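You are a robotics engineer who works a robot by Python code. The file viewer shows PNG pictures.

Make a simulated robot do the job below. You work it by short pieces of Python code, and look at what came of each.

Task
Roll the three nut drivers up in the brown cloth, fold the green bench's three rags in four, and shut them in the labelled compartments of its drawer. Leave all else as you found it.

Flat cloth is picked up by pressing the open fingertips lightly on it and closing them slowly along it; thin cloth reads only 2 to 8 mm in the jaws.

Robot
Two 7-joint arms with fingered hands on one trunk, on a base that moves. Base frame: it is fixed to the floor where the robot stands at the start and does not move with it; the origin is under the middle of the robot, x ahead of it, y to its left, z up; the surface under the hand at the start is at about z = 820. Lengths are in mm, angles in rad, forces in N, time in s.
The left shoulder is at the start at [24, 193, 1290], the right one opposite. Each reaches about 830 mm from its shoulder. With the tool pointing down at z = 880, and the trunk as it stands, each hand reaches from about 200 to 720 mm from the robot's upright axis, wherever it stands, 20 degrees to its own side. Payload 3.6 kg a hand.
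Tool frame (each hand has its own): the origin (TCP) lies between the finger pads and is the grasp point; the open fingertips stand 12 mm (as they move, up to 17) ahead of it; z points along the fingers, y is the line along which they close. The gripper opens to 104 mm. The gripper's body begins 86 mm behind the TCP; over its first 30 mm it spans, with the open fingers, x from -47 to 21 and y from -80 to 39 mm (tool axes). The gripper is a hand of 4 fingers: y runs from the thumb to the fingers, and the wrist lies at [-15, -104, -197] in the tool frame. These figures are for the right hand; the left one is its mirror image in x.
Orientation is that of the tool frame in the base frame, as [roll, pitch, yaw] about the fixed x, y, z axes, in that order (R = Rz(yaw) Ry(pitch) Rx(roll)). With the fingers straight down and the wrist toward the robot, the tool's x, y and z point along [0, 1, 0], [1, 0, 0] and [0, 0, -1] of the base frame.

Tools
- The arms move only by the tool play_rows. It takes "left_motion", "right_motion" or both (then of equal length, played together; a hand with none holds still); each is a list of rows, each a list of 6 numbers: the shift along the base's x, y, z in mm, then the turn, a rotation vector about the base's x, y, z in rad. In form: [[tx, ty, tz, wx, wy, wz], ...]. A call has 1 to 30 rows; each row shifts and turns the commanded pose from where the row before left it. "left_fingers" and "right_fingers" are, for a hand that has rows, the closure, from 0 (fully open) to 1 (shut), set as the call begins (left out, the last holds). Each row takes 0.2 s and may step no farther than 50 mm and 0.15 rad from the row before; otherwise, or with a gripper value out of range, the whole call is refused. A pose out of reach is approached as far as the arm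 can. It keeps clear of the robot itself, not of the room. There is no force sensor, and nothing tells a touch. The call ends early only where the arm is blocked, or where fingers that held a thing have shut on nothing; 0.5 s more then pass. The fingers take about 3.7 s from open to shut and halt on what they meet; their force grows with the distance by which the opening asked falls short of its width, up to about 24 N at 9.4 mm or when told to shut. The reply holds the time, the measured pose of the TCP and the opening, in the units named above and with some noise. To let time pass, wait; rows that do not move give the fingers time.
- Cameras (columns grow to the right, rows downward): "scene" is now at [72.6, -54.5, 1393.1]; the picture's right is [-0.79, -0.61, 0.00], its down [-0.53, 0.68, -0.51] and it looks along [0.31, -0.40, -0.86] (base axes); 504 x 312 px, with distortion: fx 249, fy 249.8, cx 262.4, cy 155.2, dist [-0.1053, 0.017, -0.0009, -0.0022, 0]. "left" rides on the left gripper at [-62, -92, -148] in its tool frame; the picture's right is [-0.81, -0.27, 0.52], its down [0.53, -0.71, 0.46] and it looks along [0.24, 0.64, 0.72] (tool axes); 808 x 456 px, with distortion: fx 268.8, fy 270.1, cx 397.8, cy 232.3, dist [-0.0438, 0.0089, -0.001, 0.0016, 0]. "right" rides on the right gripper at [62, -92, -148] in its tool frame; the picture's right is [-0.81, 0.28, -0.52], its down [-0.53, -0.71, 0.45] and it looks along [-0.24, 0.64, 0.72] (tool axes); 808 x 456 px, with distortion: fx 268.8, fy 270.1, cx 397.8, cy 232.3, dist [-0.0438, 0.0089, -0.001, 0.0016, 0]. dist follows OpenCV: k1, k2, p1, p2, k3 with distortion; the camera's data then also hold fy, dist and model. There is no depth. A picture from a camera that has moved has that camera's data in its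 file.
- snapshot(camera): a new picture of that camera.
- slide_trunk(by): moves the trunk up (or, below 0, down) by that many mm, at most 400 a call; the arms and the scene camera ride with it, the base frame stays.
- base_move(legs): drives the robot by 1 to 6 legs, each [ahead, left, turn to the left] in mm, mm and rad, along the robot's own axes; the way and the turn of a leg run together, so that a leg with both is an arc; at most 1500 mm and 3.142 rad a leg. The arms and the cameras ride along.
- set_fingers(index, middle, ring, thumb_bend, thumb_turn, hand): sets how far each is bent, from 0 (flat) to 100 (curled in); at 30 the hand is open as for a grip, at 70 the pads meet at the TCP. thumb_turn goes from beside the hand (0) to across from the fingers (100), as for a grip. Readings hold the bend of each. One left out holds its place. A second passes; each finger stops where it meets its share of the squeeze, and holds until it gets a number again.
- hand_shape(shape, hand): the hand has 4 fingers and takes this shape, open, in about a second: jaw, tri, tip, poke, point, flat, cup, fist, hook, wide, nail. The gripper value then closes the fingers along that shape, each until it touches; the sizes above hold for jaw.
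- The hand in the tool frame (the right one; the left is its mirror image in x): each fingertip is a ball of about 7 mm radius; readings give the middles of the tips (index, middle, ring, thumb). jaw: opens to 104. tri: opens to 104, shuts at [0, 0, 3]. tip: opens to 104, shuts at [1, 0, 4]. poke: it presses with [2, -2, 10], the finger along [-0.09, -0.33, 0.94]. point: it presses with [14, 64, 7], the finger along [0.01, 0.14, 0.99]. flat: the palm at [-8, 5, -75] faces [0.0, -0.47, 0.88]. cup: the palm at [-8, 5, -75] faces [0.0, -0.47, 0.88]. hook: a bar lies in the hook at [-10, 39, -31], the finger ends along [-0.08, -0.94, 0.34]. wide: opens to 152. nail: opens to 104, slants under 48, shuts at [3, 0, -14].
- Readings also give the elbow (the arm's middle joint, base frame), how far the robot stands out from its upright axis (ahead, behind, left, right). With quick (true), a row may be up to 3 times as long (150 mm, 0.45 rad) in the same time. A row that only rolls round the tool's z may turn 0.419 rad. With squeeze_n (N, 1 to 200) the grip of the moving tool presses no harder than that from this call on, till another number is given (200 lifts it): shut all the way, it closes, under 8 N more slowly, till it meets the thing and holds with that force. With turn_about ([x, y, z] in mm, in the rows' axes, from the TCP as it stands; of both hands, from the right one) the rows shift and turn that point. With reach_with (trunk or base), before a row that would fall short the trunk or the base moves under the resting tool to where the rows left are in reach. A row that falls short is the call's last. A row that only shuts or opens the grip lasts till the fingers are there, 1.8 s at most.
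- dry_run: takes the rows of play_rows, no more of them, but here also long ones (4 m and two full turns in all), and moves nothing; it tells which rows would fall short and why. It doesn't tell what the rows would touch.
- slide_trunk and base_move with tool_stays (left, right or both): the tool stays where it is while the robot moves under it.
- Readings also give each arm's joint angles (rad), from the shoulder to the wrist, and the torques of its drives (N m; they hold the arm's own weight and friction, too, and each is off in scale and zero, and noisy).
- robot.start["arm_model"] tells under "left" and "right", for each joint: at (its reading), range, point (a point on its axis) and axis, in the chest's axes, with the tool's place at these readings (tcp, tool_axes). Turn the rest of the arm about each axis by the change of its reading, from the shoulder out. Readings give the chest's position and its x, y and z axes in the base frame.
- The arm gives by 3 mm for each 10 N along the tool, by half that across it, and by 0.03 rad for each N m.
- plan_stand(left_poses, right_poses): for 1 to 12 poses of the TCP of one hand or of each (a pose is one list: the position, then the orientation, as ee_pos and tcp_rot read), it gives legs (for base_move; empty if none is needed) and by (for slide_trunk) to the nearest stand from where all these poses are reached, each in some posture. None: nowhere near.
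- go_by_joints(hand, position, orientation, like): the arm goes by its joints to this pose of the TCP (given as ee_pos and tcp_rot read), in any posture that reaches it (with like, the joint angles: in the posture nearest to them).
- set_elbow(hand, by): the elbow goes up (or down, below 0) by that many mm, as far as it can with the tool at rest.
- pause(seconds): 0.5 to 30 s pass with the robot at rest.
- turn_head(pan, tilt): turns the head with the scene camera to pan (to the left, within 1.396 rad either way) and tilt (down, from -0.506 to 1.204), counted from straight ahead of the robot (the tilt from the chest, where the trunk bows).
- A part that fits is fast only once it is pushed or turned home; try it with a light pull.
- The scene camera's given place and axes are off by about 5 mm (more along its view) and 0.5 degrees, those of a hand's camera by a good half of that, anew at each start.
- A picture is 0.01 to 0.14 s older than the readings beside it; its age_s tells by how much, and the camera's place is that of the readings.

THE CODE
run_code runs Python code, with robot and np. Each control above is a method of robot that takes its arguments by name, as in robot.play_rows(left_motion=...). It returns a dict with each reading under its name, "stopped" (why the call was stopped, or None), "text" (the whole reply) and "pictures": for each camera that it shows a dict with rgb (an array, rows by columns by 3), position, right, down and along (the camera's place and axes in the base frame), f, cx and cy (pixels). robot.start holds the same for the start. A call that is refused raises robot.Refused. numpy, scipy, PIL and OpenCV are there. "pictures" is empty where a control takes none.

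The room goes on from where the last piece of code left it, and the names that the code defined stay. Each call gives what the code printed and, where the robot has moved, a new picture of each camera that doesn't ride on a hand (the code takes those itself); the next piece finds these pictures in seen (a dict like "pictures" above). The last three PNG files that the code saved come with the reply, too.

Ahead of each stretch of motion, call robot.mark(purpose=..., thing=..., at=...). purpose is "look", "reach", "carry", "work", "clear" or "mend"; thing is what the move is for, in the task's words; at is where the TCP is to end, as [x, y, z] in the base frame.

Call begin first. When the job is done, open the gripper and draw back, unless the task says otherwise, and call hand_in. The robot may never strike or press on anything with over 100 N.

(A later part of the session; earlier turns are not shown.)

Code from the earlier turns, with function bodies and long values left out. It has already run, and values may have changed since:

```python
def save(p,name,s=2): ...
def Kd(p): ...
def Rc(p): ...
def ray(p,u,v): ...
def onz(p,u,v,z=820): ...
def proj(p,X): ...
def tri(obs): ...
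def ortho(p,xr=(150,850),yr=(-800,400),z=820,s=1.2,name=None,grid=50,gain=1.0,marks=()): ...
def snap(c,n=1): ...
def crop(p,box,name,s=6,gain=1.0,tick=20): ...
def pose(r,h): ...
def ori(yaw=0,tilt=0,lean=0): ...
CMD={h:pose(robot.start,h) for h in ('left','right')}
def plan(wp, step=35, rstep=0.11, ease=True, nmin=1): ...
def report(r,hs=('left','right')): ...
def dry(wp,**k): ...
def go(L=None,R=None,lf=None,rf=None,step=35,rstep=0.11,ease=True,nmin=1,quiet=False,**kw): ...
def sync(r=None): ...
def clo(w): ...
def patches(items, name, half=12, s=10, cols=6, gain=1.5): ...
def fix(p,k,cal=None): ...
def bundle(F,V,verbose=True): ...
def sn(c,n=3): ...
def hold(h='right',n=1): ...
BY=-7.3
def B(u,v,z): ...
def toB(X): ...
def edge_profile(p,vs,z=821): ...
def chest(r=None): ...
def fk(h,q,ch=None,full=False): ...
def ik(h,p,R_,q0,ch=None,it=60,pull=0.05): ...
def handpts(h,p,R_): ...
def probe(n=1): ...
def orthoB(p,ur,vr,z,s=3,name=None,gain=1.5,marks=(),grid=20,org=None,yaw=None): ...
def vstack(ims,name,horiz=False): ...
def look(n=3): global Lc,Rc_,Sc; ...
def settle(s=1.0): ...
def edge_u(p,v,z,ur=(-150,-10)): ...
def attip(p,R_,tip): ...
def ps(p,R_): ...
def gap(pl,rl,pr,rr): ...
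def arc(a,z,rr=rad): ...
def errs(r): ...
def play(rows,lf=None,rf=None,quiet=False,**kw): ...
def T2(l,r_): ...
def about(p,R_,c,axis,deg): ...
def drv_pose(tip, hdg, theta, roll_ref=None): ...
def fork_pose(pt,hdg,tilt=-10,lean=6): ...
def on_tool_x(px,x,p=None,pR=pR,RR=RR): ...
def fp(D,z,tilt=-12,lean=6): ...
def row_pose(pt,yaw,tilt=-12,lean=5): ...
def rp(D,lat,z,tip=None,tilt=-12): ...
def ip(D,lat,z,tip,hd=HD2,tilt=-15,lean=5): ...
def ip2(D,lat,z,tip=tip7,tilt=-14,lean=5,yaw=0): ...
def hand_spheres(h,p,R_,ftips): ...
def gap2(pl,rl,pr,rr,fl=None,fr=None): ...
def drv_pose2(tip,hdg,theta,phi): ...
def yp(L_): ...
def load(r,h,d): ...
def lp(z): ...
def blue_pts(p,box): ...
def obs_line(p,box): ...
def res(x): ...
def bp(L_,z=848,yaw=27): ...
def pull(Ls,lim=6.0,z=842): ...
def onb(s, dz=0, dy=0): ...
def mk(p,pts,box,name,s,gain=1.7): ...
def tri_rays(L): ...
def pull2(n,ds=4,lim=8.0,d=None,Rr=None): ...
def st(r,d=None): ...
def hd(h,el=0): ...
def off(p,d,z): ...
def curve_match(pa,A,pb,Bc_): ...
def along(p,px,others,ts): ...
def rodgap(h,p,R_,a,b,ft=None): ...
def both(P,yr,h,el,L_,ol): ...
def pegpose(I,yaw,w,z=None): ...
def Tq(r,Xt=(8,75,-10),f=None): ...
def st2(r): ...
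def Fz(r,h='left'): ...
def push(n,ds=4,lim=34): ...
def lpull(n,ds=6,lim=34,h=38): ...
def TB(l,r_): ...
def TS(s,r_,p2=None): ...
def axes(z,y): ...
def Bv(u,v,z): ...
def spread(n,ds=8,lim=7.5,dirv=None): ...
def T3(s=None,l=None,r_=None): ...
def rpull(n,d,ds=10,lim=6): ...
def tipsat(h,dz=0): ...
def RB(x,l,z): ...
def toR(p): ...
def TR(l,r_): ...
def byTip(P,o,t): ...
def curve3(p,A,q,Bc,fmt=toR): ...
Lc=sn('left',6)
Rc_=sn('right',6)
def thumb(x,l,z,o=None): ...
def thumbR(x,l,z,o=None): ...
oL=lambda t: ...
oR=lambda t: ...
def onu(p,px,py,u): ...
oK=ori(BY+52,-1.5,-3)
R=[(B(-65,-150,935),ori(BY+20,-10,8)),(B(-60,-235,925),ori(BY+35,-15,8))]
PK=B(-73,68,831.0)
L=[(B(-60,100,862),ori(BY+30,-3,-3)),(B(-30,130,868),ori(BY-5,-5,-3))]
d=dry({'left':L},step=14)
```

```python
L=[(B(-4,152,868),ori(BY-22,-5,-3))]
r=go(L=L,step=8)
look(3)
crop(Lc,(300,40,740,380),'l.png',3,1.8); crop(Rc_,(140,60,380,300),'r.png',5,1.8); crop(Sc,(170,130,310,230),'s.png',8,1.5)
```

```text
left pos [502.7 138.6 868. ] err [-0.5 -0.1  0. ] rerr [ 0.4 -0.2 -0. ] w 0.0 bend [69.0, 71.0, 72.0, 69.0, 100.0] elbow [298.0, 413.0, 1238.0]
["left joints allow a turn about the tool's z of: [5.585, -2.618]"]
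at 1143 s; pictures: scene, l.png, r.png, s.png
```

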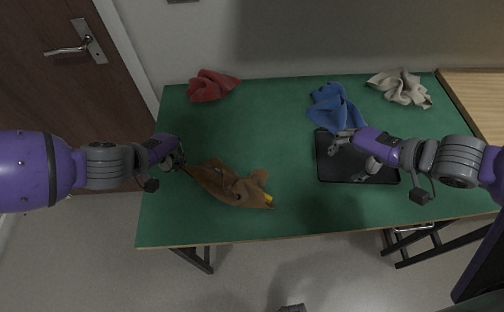

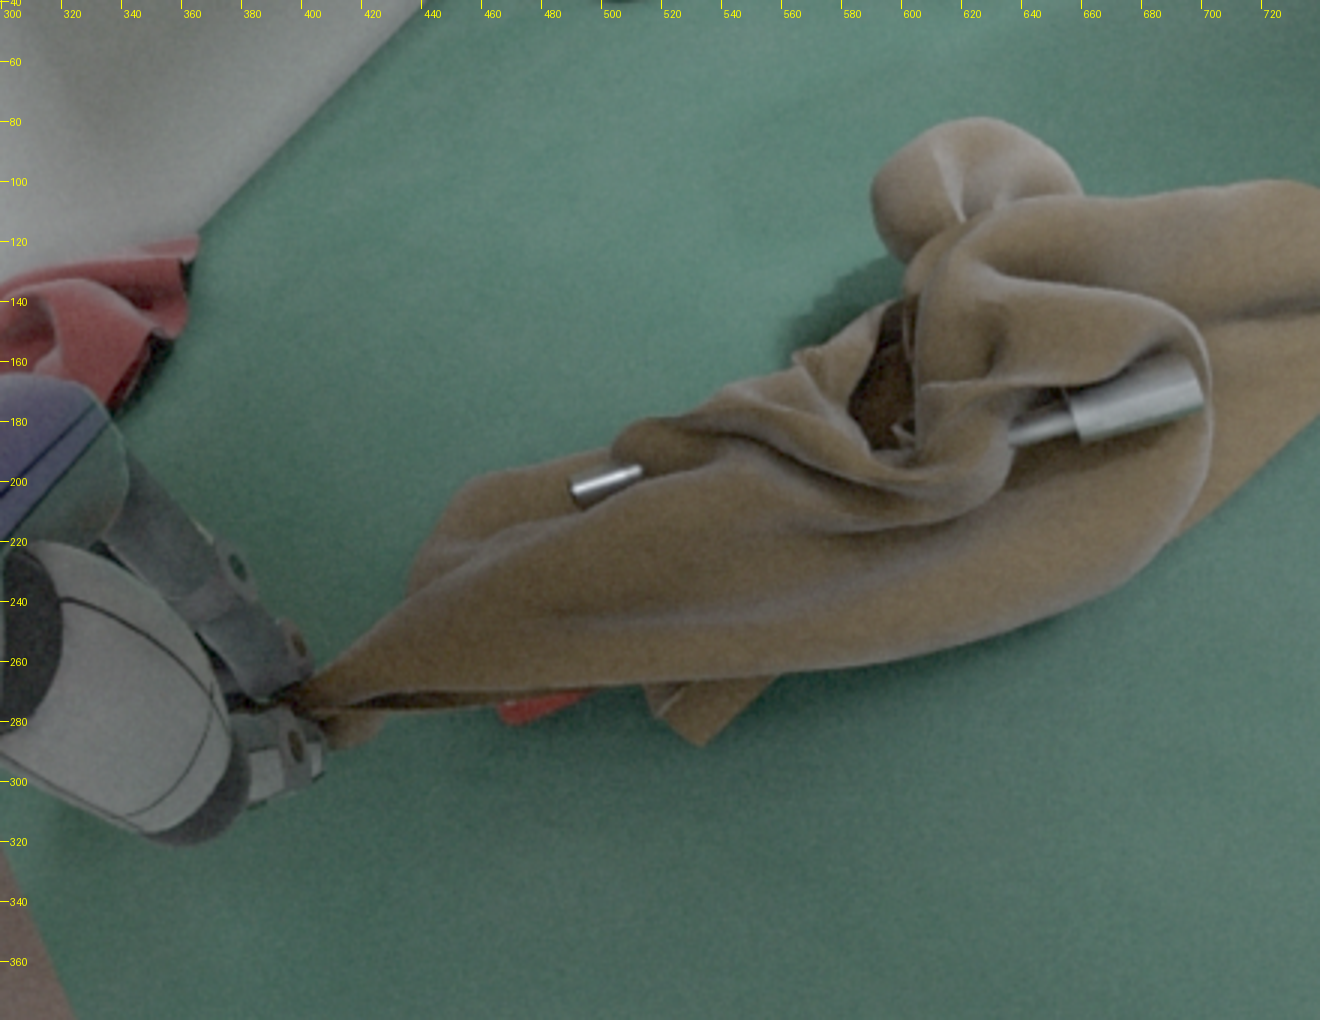

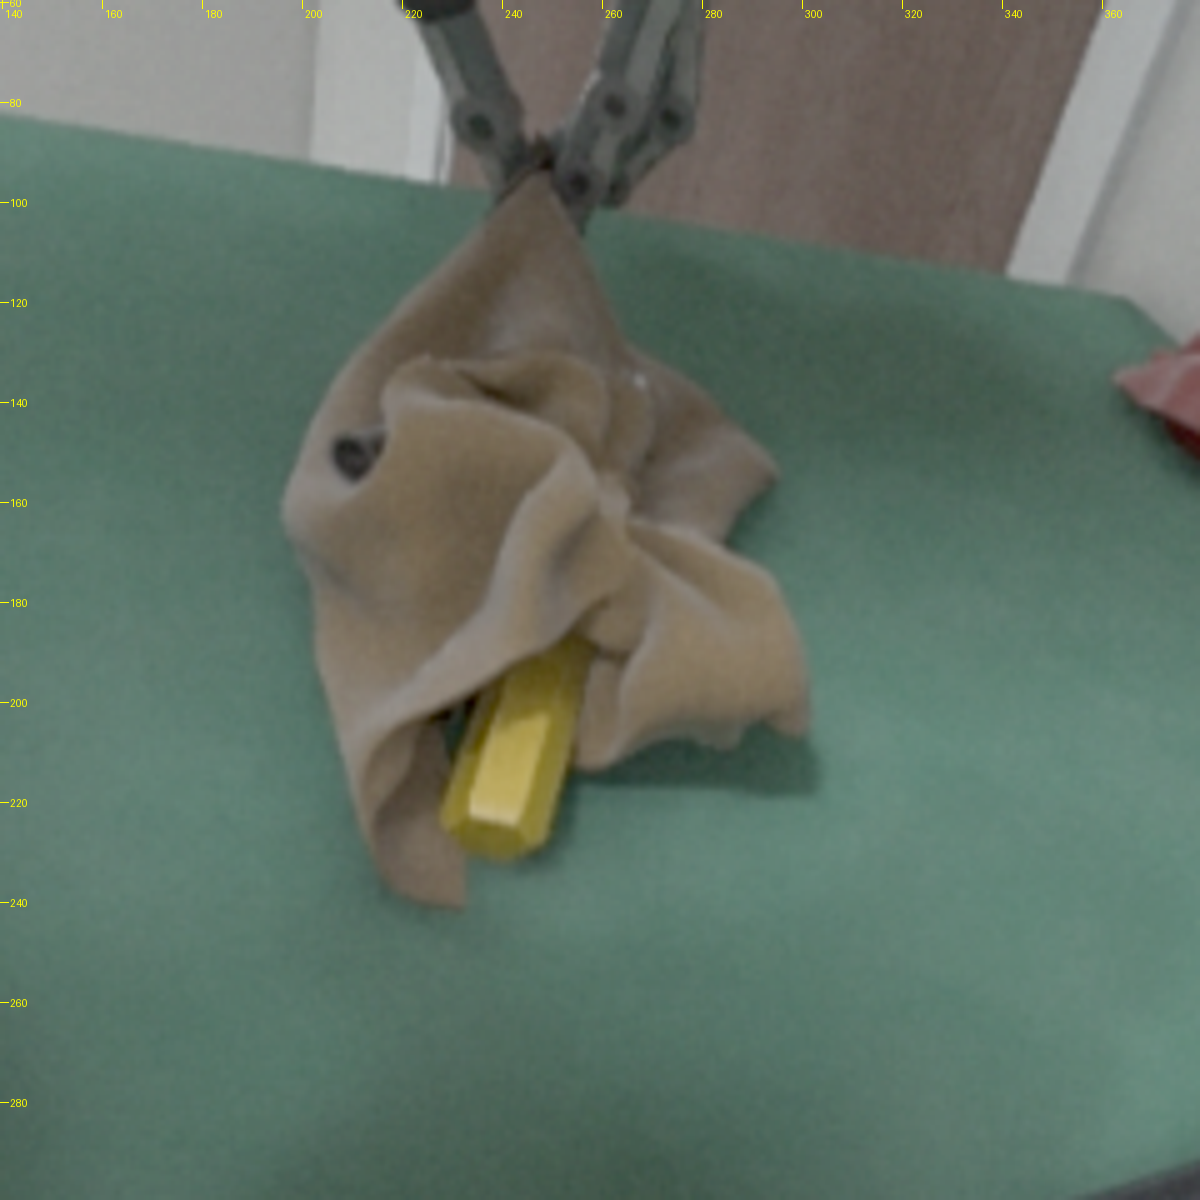

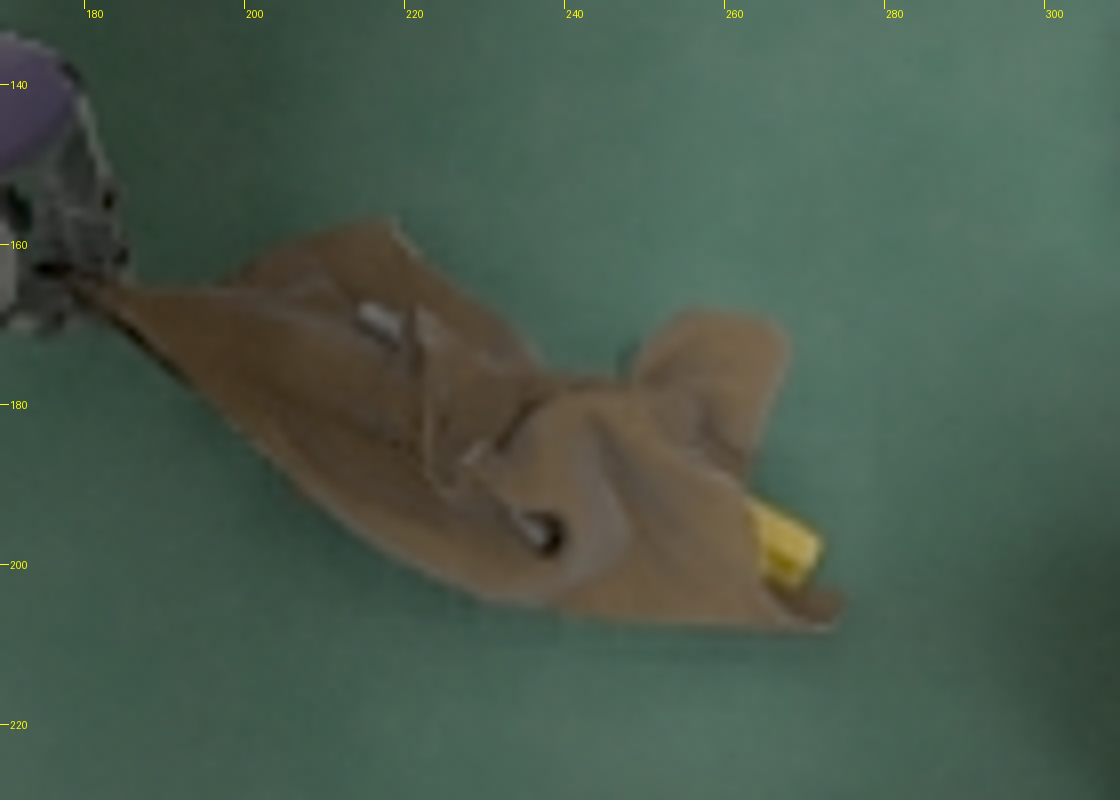

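```python
print('ybutt',T3((270.3,200.5),None,(238,226)))
print('yhandle',T3((264,196),None,(248,195)))
print('ytip',T3((215,168),(491,203),None),T3((220,171),(512,197),None))
print('btip',T3((238,196),(699,167),(209,151)),T3((233,192.5),(658,178),None))
print('K2',T3((275,205),None,(232,241)))
a=orthoB(Lc,(-160,60),(-140,170),835,4,'a.png',1.8);b=orthoB(Rc_,(-160,60),(-140,170),835,4,'b.png',1.8);c=orthoB(Sc,(-160,60),(-140,170),835,4,'c.png',1.8)
```

```text
ybutt (array([-93., -71., 828.]), array([0.8, 0.8]), 244)
yhandle (array([-86., -57., 854.]), array([5.9, 5.9]), 225)
ytip (array([-11.,  61., 858.]), array([0.6, 0.6]), 91) (array([-19.,  49., 855.]), array([0.6, 0.6]), 105)
btip (array([-98.,   3., 869.]), array([2.6, 1.3, 1.4]), 176) (array([-87.,  16., 869.]), array([1.2, 1.2]), 160)
K2 (array([-102.,  -82.,  819.]), array([0.8, 0.8]), 259)
at 1143 s; pictures: a.png, b.png, c.png
```

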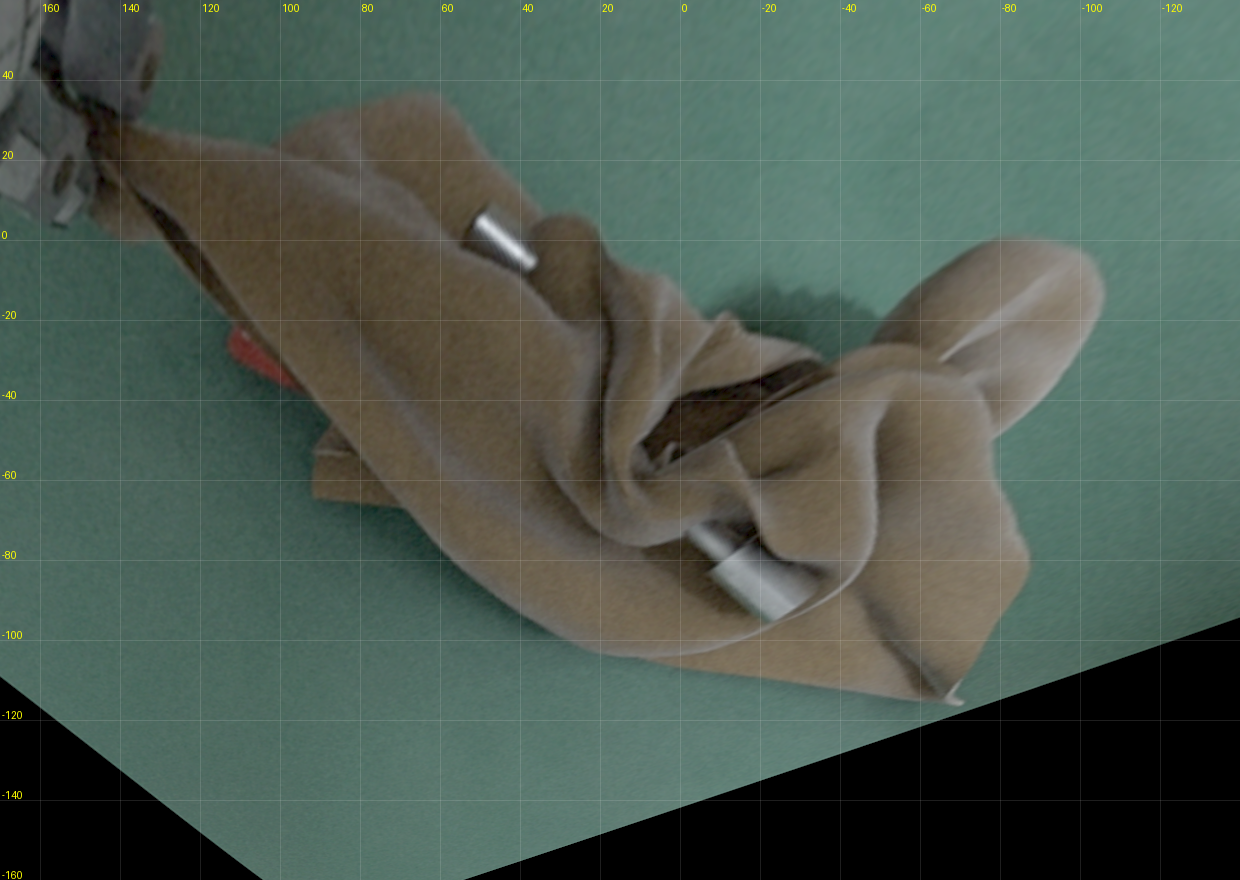

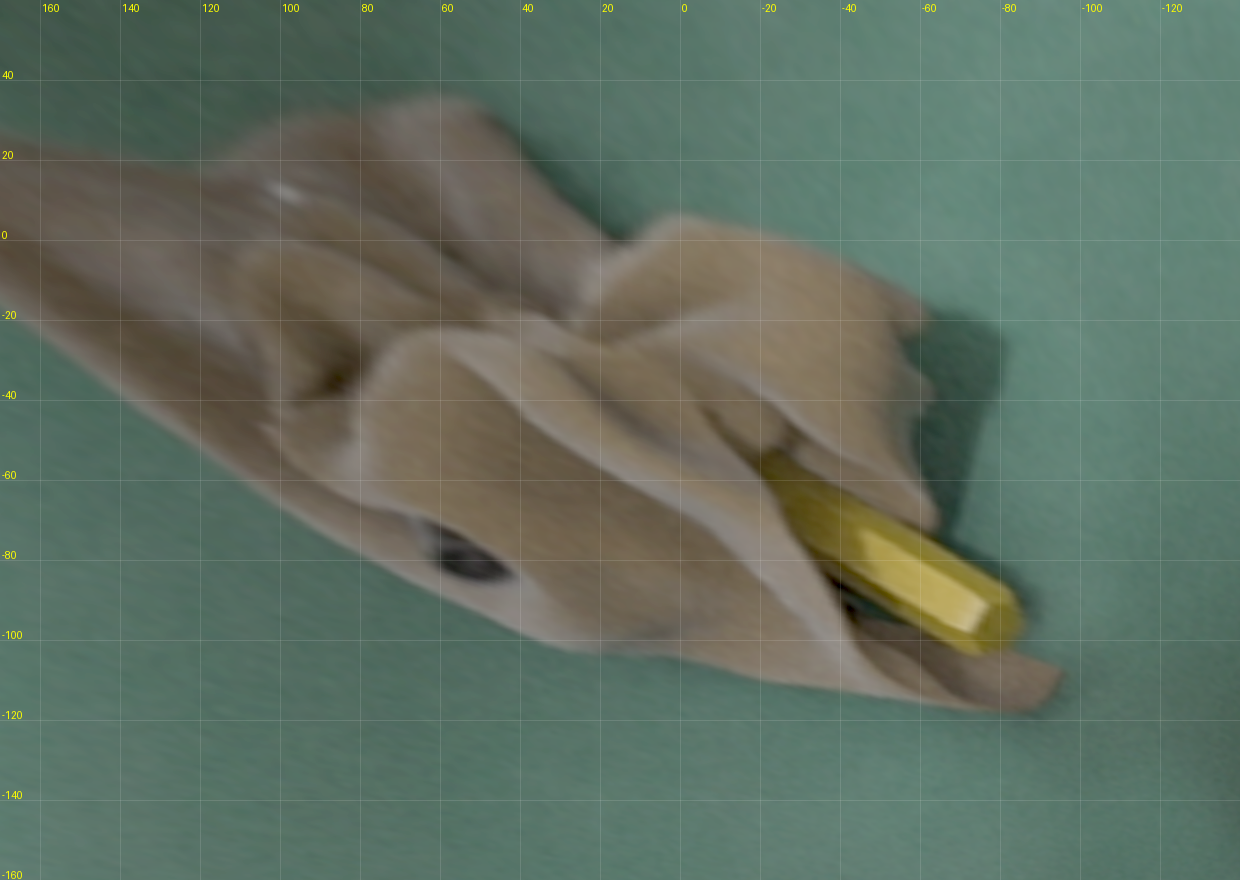

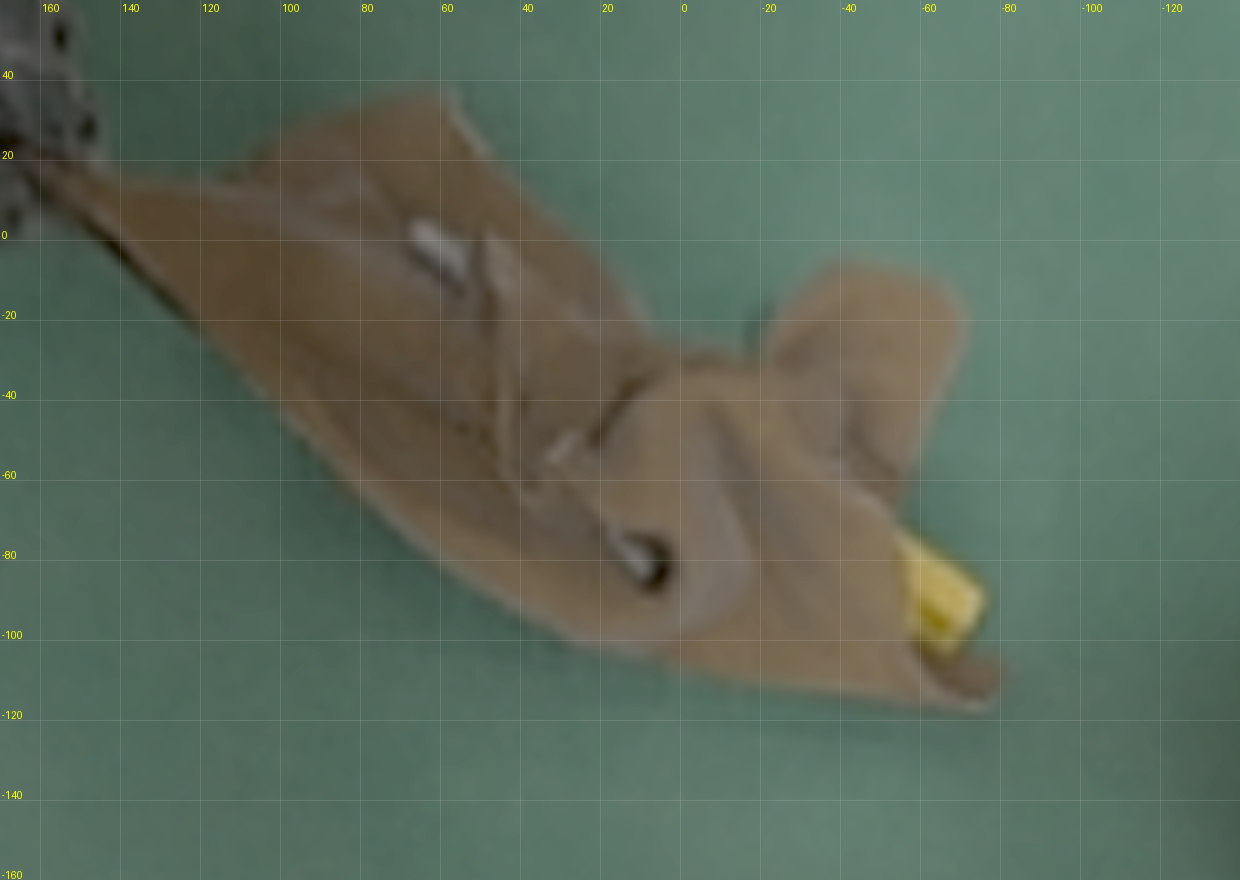

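```python
ya=np.array([0.528,0.849,0]); yb=np.array([-93.,-71,0])
def YP(s,z,lat=0): q=yb+ya*s+np.array([ya[1],-ya[0],0])*lat; return B(q[0],q[1],z)
oY=ori(BY-29,-2,4)
R=[(B(-100,-140,900),ori(BY,-8,6)),(YP(-16,862),oY)]
d=dry({'right':R},step=25)
for b in R: print(gap2(*CMD['left'],*b))
if 'every row' in d['text']:
    robot.mark(purpose='mend',thing='yellow nut driver: draw its socket back inside the roll',at=list(map(float,YP(15,835))))
    r=go(R=R,rf=clo(30),step=25)
    look(3)
    tp=[t+YP(15,835)-CMD['right'][0] for t in tipsat('right')]+tipsat('right',27)
    mk(Rc_,tp,(260,150,520,400),'r.png',5); mk(Lc,tp,(560,0,808,240),'l.png',4); orthoB(Rc_,(-140,-20),(-120,0),834,8,'a.png',1.8,marks=tp)
```

```text
dry 13 every row is in reach
right fingertips at the last pose, as now bent (base frame): [[410.0, -101.0, 861.0], [400.0, -114.0, 860.0], [390.0, -128.0, 862.0], [346.0, -61.0, 859.0]]
(np.float64(209.5), 28, 28)
(np.float64(95.3), 28, 28)
right pos [376.3 -83.7 862.3] err [-0.2 -0.1  0.3] rerr [-0.2 -0.3  0.2] w 28.0 bend [59.0, 58.0, 59.0, 59.0, 100.0] elbow [51.0, -216.0, 977.1]
["right joints allow a turn about the tool's z of: [0.0, -5.934]"]
at 1146 s; pictures: scene, r.png, l.png, a.png
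```

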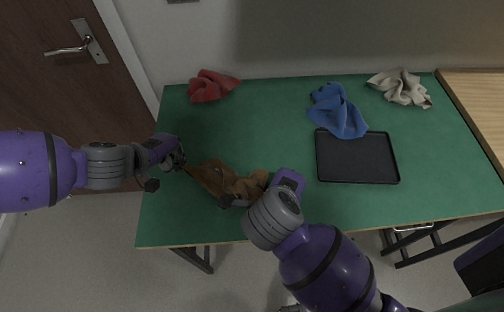

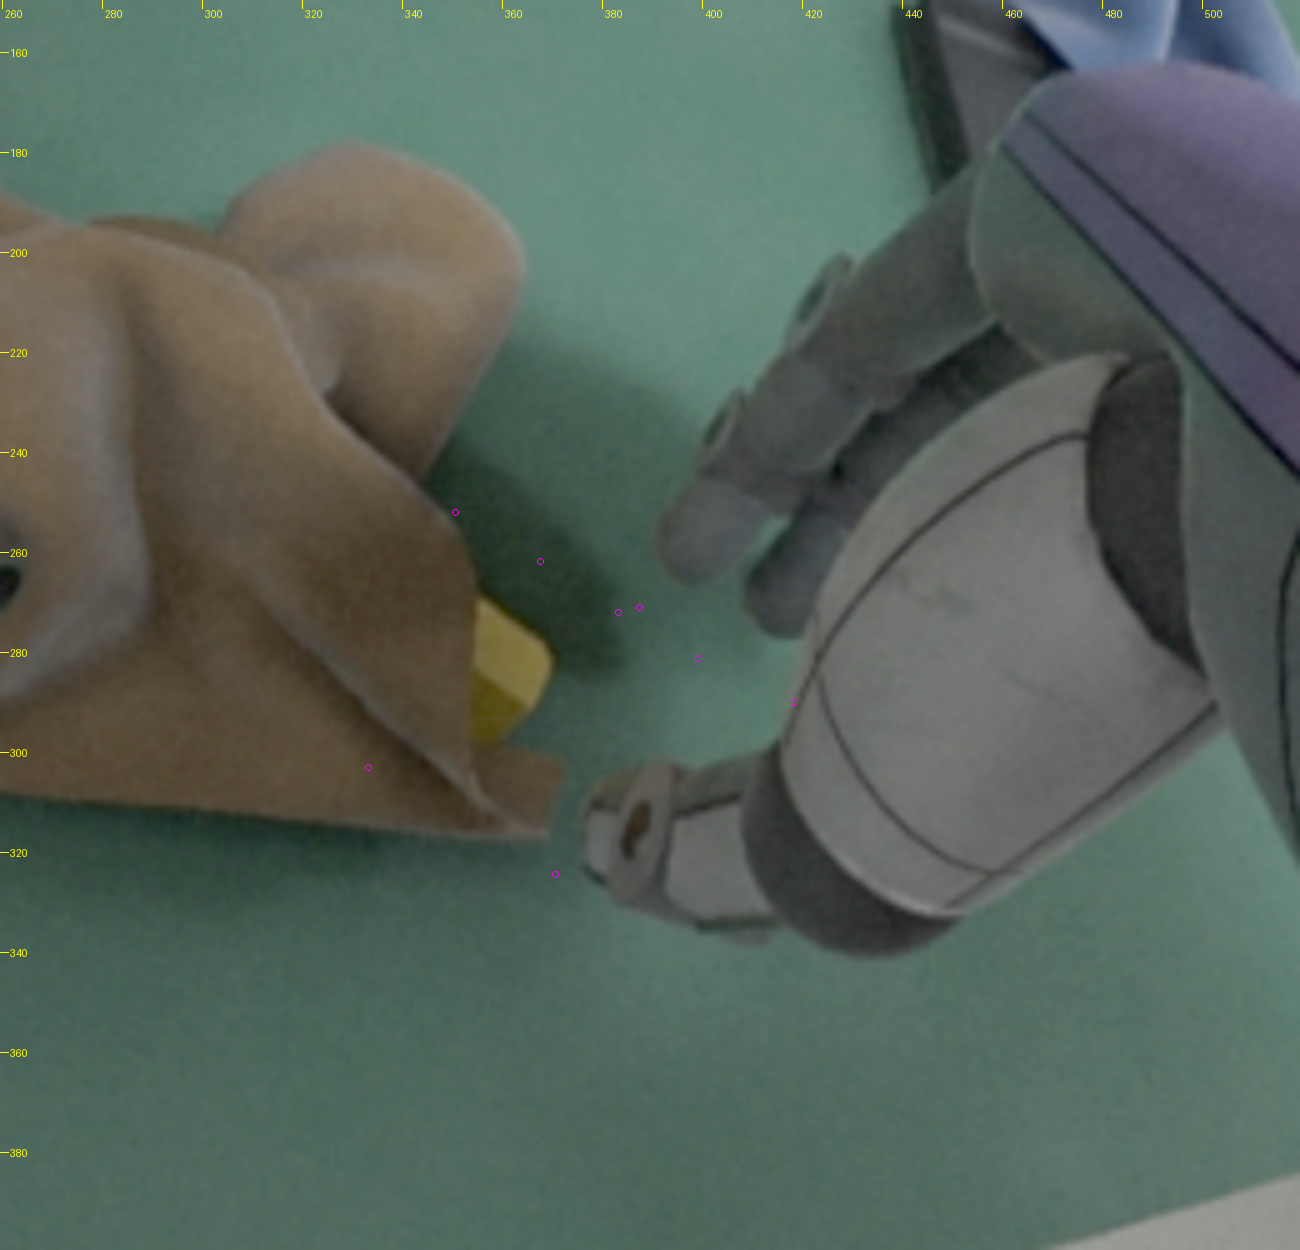

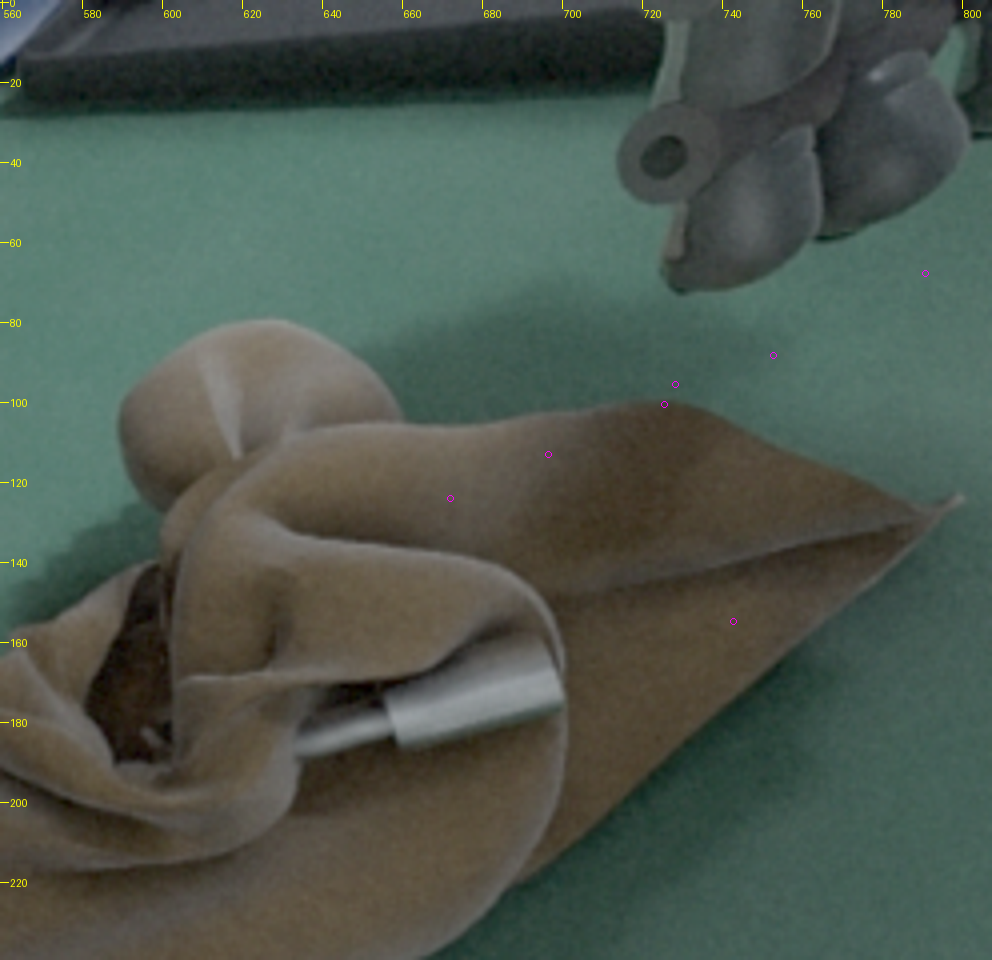

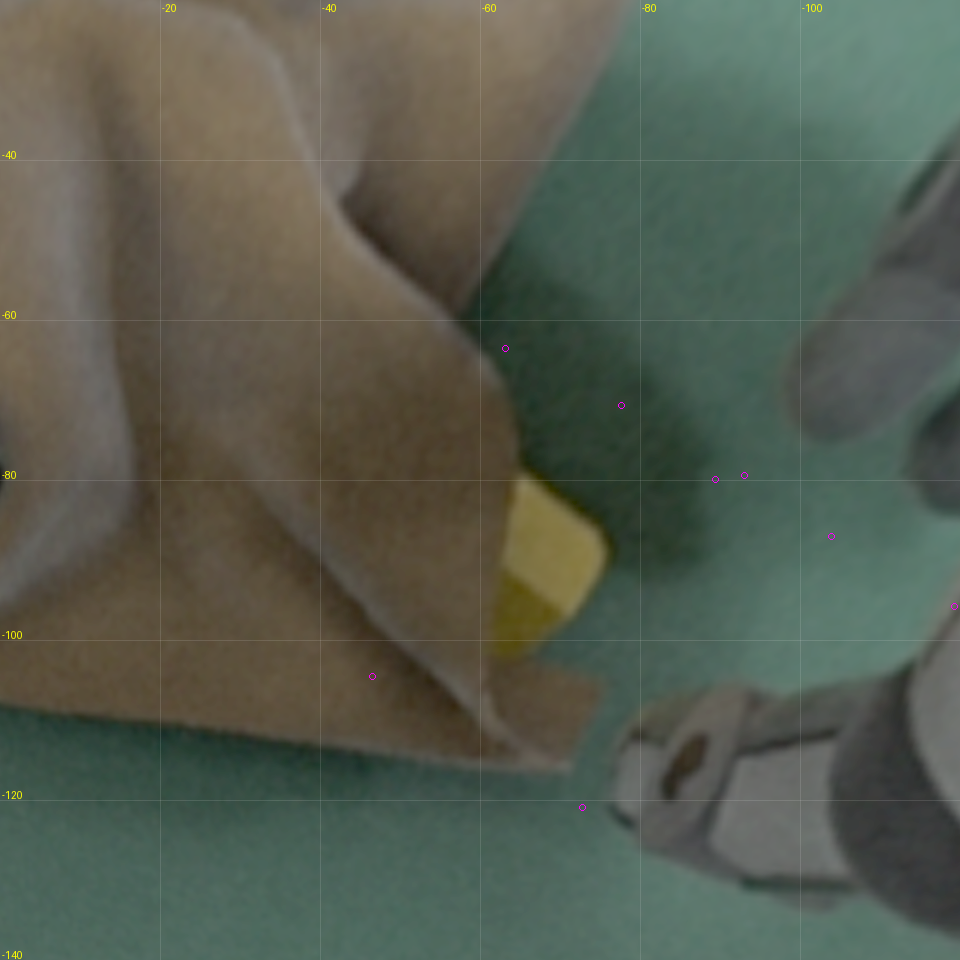

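```python
r=go(R=[(YP(-14,837,2),oY),(YP(15,837,1),oY)],step=[14,8])
r=play(hold('right',1),rf=1.0,squeeze_n=12)
look(3)
crop(Rc_,(200,130,520,400),'r.png',4,1.8); crop(Lc,(440,40,808,300),'l.png',4,1.8)
```

```text
right pos [397.1 -60.4 837.7] err [ 0.2 -0.2  0.7] rerr [-0.2 -0.3  0.3] w 28.0 bend [59.0, 58.0, 59.0, 59.0, 100.0] elbow [78.0, -208.0, 974.0]
["right joints allow a turn about the tool's z of: [0.0, -5.76]"]
right pos [396.7 -60.4 837.4] err [-0.2 -0.2  0.4] rerr [-0.1  0.2  0.3] w 11.2 bend [65.0, 66.0, 70.0, 64.0, 100.0] elbow [79.0, -208.0, 974.0]
["right joints allow a turn about the tool's z of: [0.0, -5.76]"]
at 1150 s; pictures: scene, r.png, l.png
```

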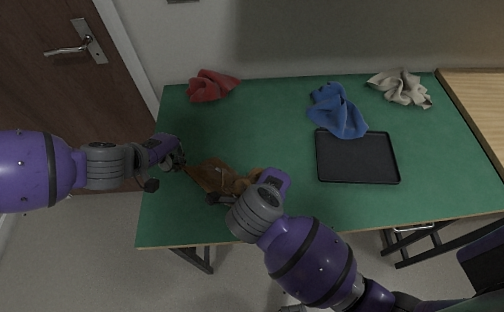

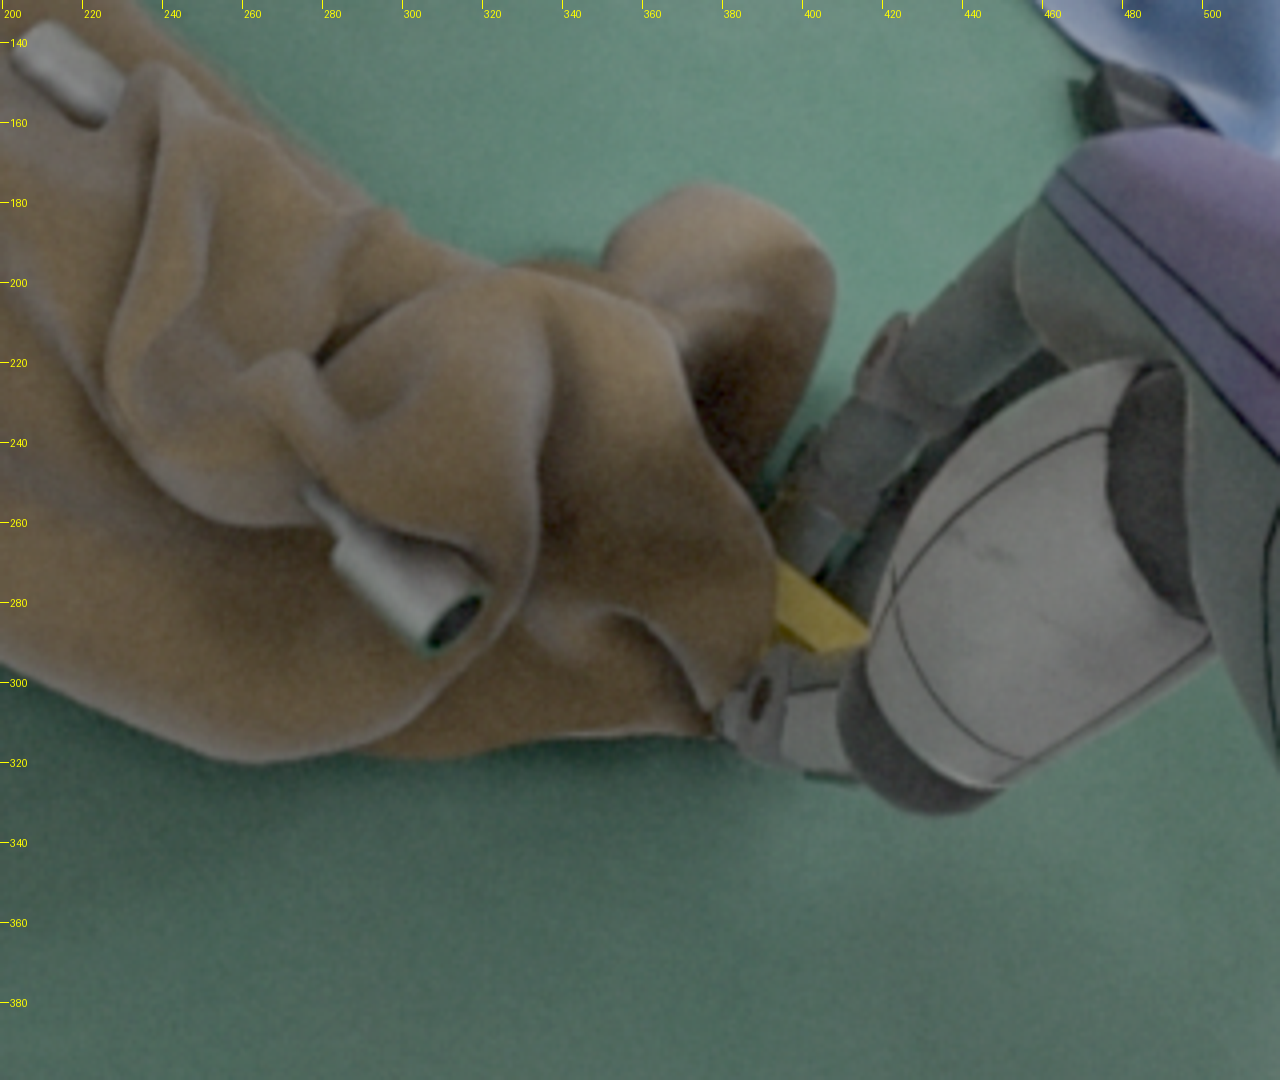

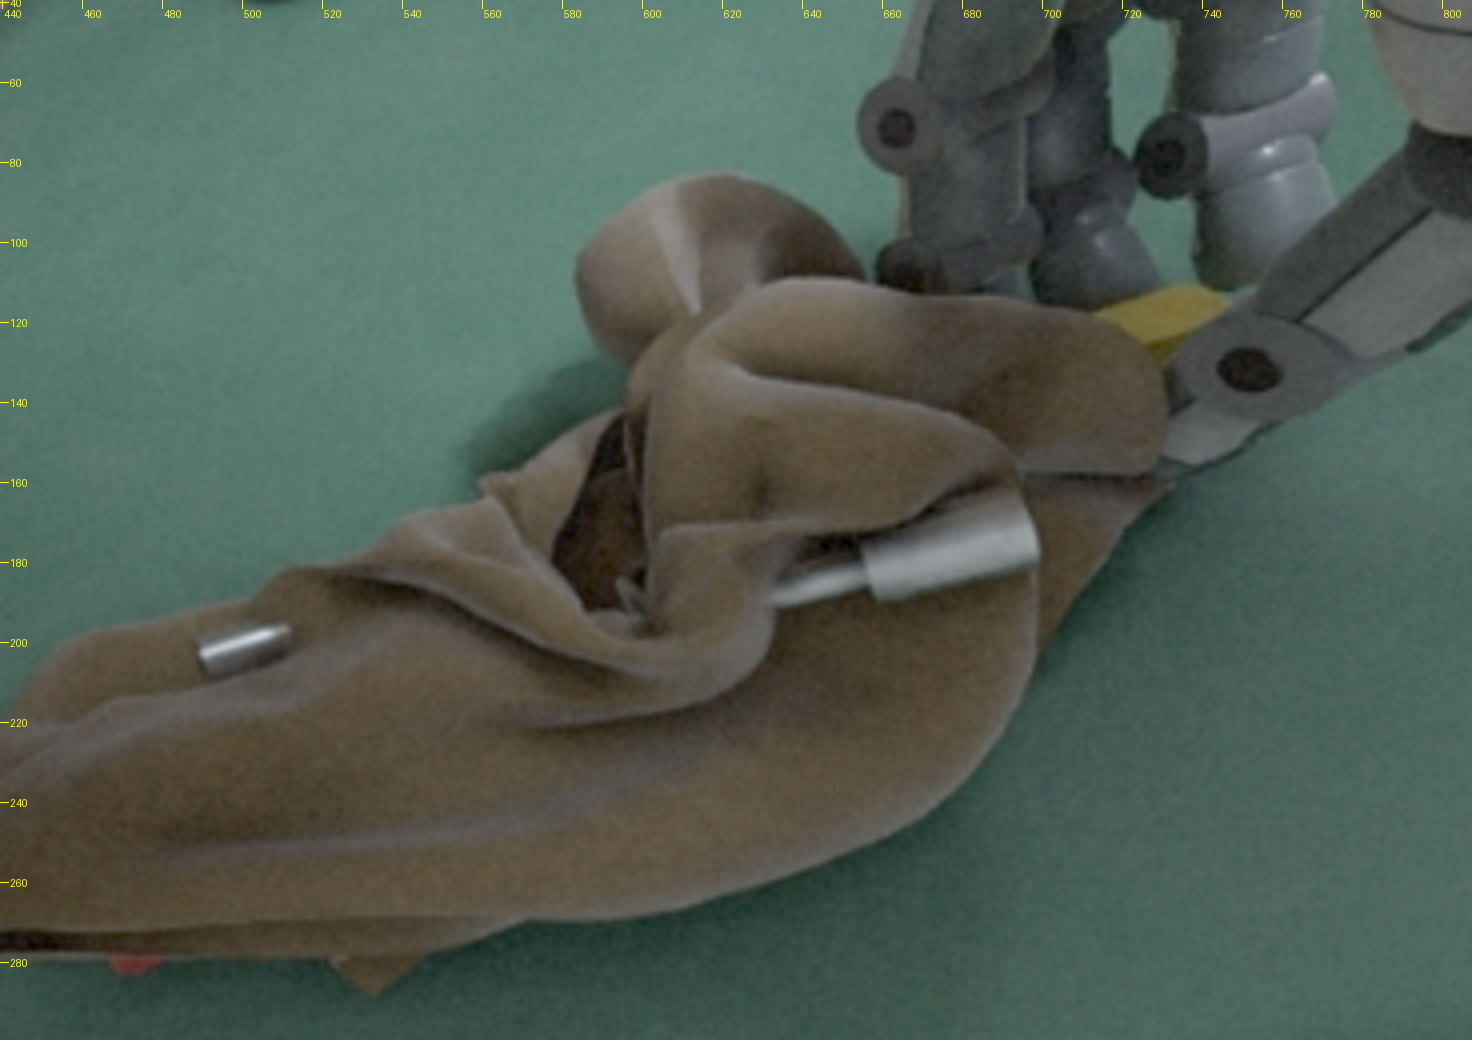

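```python
for s in (7,-1,-9):
    r=go(R=[(YP(s,836,1),oY)],L=[CMD['left']],step=8,quiet=True)
    eL=toB(pose(r,'left')[0])-toB(CMD['left'][0]); eR=toB(pose(r,'right')[0])-toB(CMD['right'][0])
    print(s,eL.round(1),eR.round(1),r['right_gripper_width'],r['right_bend'],r['stopped'])
    if r['stopped'] or np.linalg.norm(eL-eR)>8: break
look(3)
crop(Rc_,(140,80,520,400),'r.png',4,1.8); crop(Lc,(380,40,808,320),'l.png',3,1.8)
```

```text
7 [-0.5 -0.1 -0.2] [0.5 0.1 1.3] 10.6 [64.0, 65.0, 70.0, 65.0, 100.0] None
-1 [-0.5 -0.3 -0.1] [0.6 0.4 1.2] 10.6 [64.0, 65.0, 70.0, 65.0, 100.0] None
-9 [-0.6 -0.4 -0.1] [ 0.6 -0.   1.2] 10.6 [64.0, 65.0, 70.0, 65.0, 100.0] None
at 1154 s; pictures: scene, r.png, l.png
```

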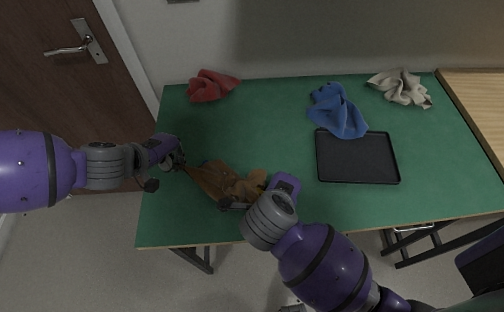

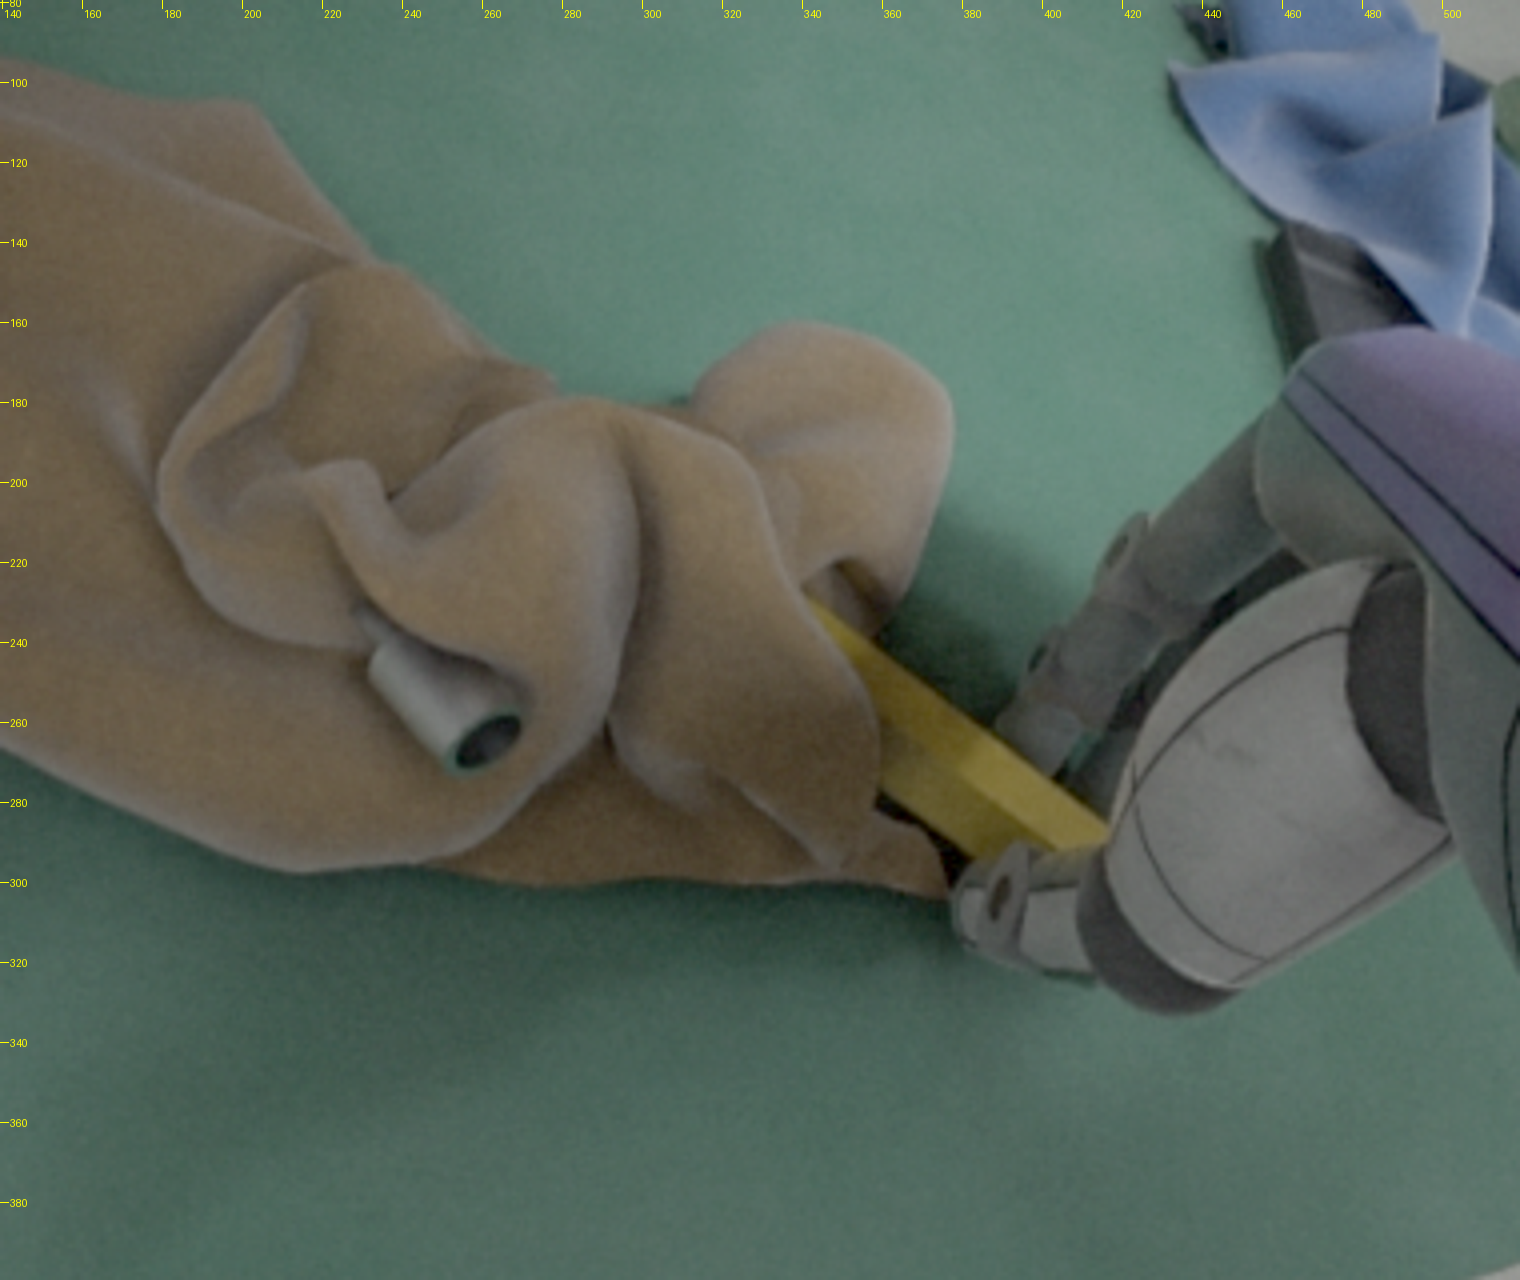

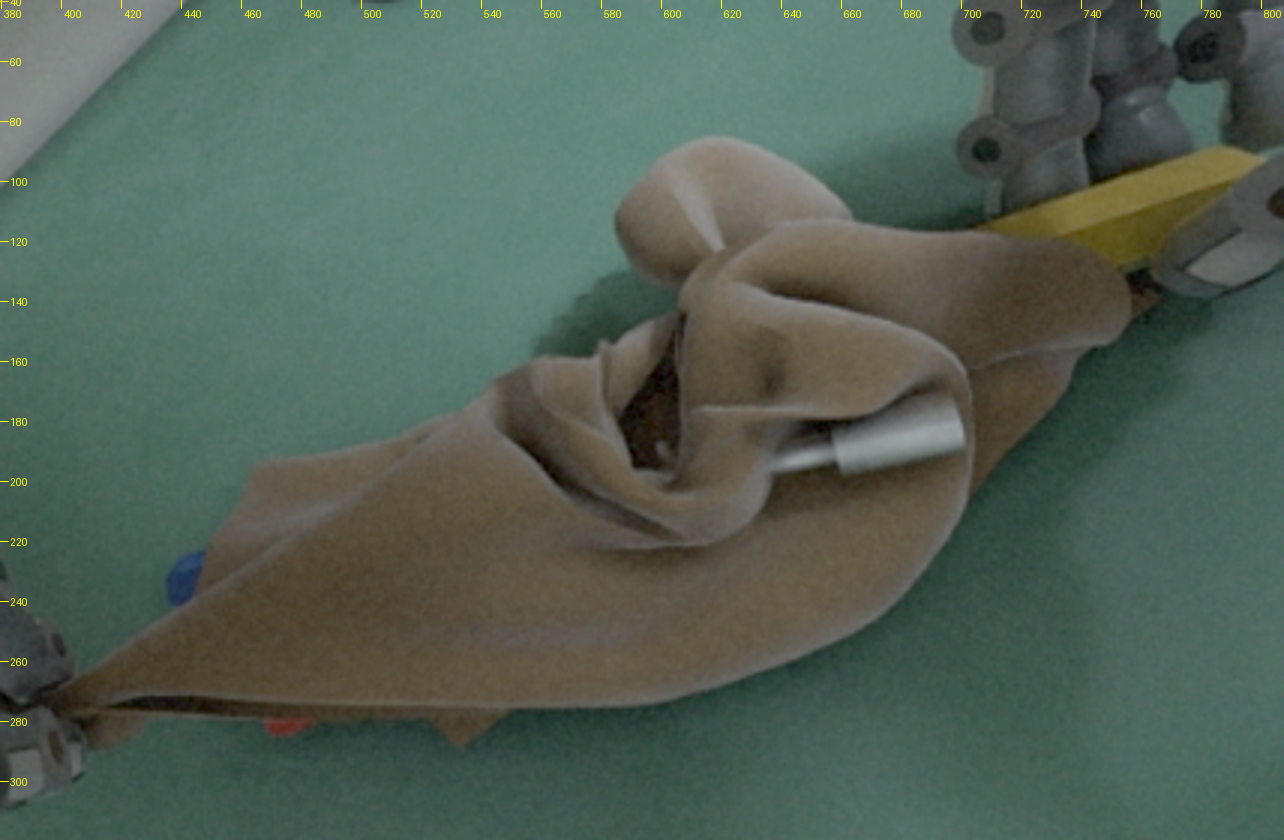

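```python
oY2=ori(BY-30,-2,-3)
Lk=(B(-8,150,880),CMD['left'][1])
r=go(R=[(YP(-19,838,1),oY)],L=[Lk],step=8)
r=go(R=[(YP(-14,842,0),oY2),(YP(18,843,0),oY2)],step=8)
look(3)
crop(Rc_,(140,80,520,400),'r.png',4,1.8); crop(Lc,(380,40,808,320),'l.png',3,1.8)
```

```text
left pos [498.1 137.1 879.7] err [-0.9 -0.1 -0.3] rerr [ 0.4 -0.2  0. ] w 0.0 bend [69.0, 71.0, 72.0, 69.0, 100.0] elbow [295.0, 417.0, 1245.0]
right pos [375.9 -86.8 838.2] err [ 0.5 -0.2  0.2] rerr [-0.2  0.1  0.3] w 10.4 bend [64.0, 65.0, 70.0, 65.0, 100.0] elbow [55.0, -232.0, 977.0]
["left joints allow a turn about the tool's z of: [5.585, -2.443]", "right joints allow a turn about the tool's z of: [0.175, -5.934]"]
right pos [398.2 -57.2 843.4] err [0.2 0.1 0.4] rerr [-0.2 -0.3  0.3] w 10.4 bend [64.0, 65.0, 70.0, 65.0, 100.0] elbow [98.0, -186.0, 975.0]
["right joints allow a turn about the tool's z of: [0.0, -5.236]"]
at 1157 s; pictures: scene, r.png, l.png
```

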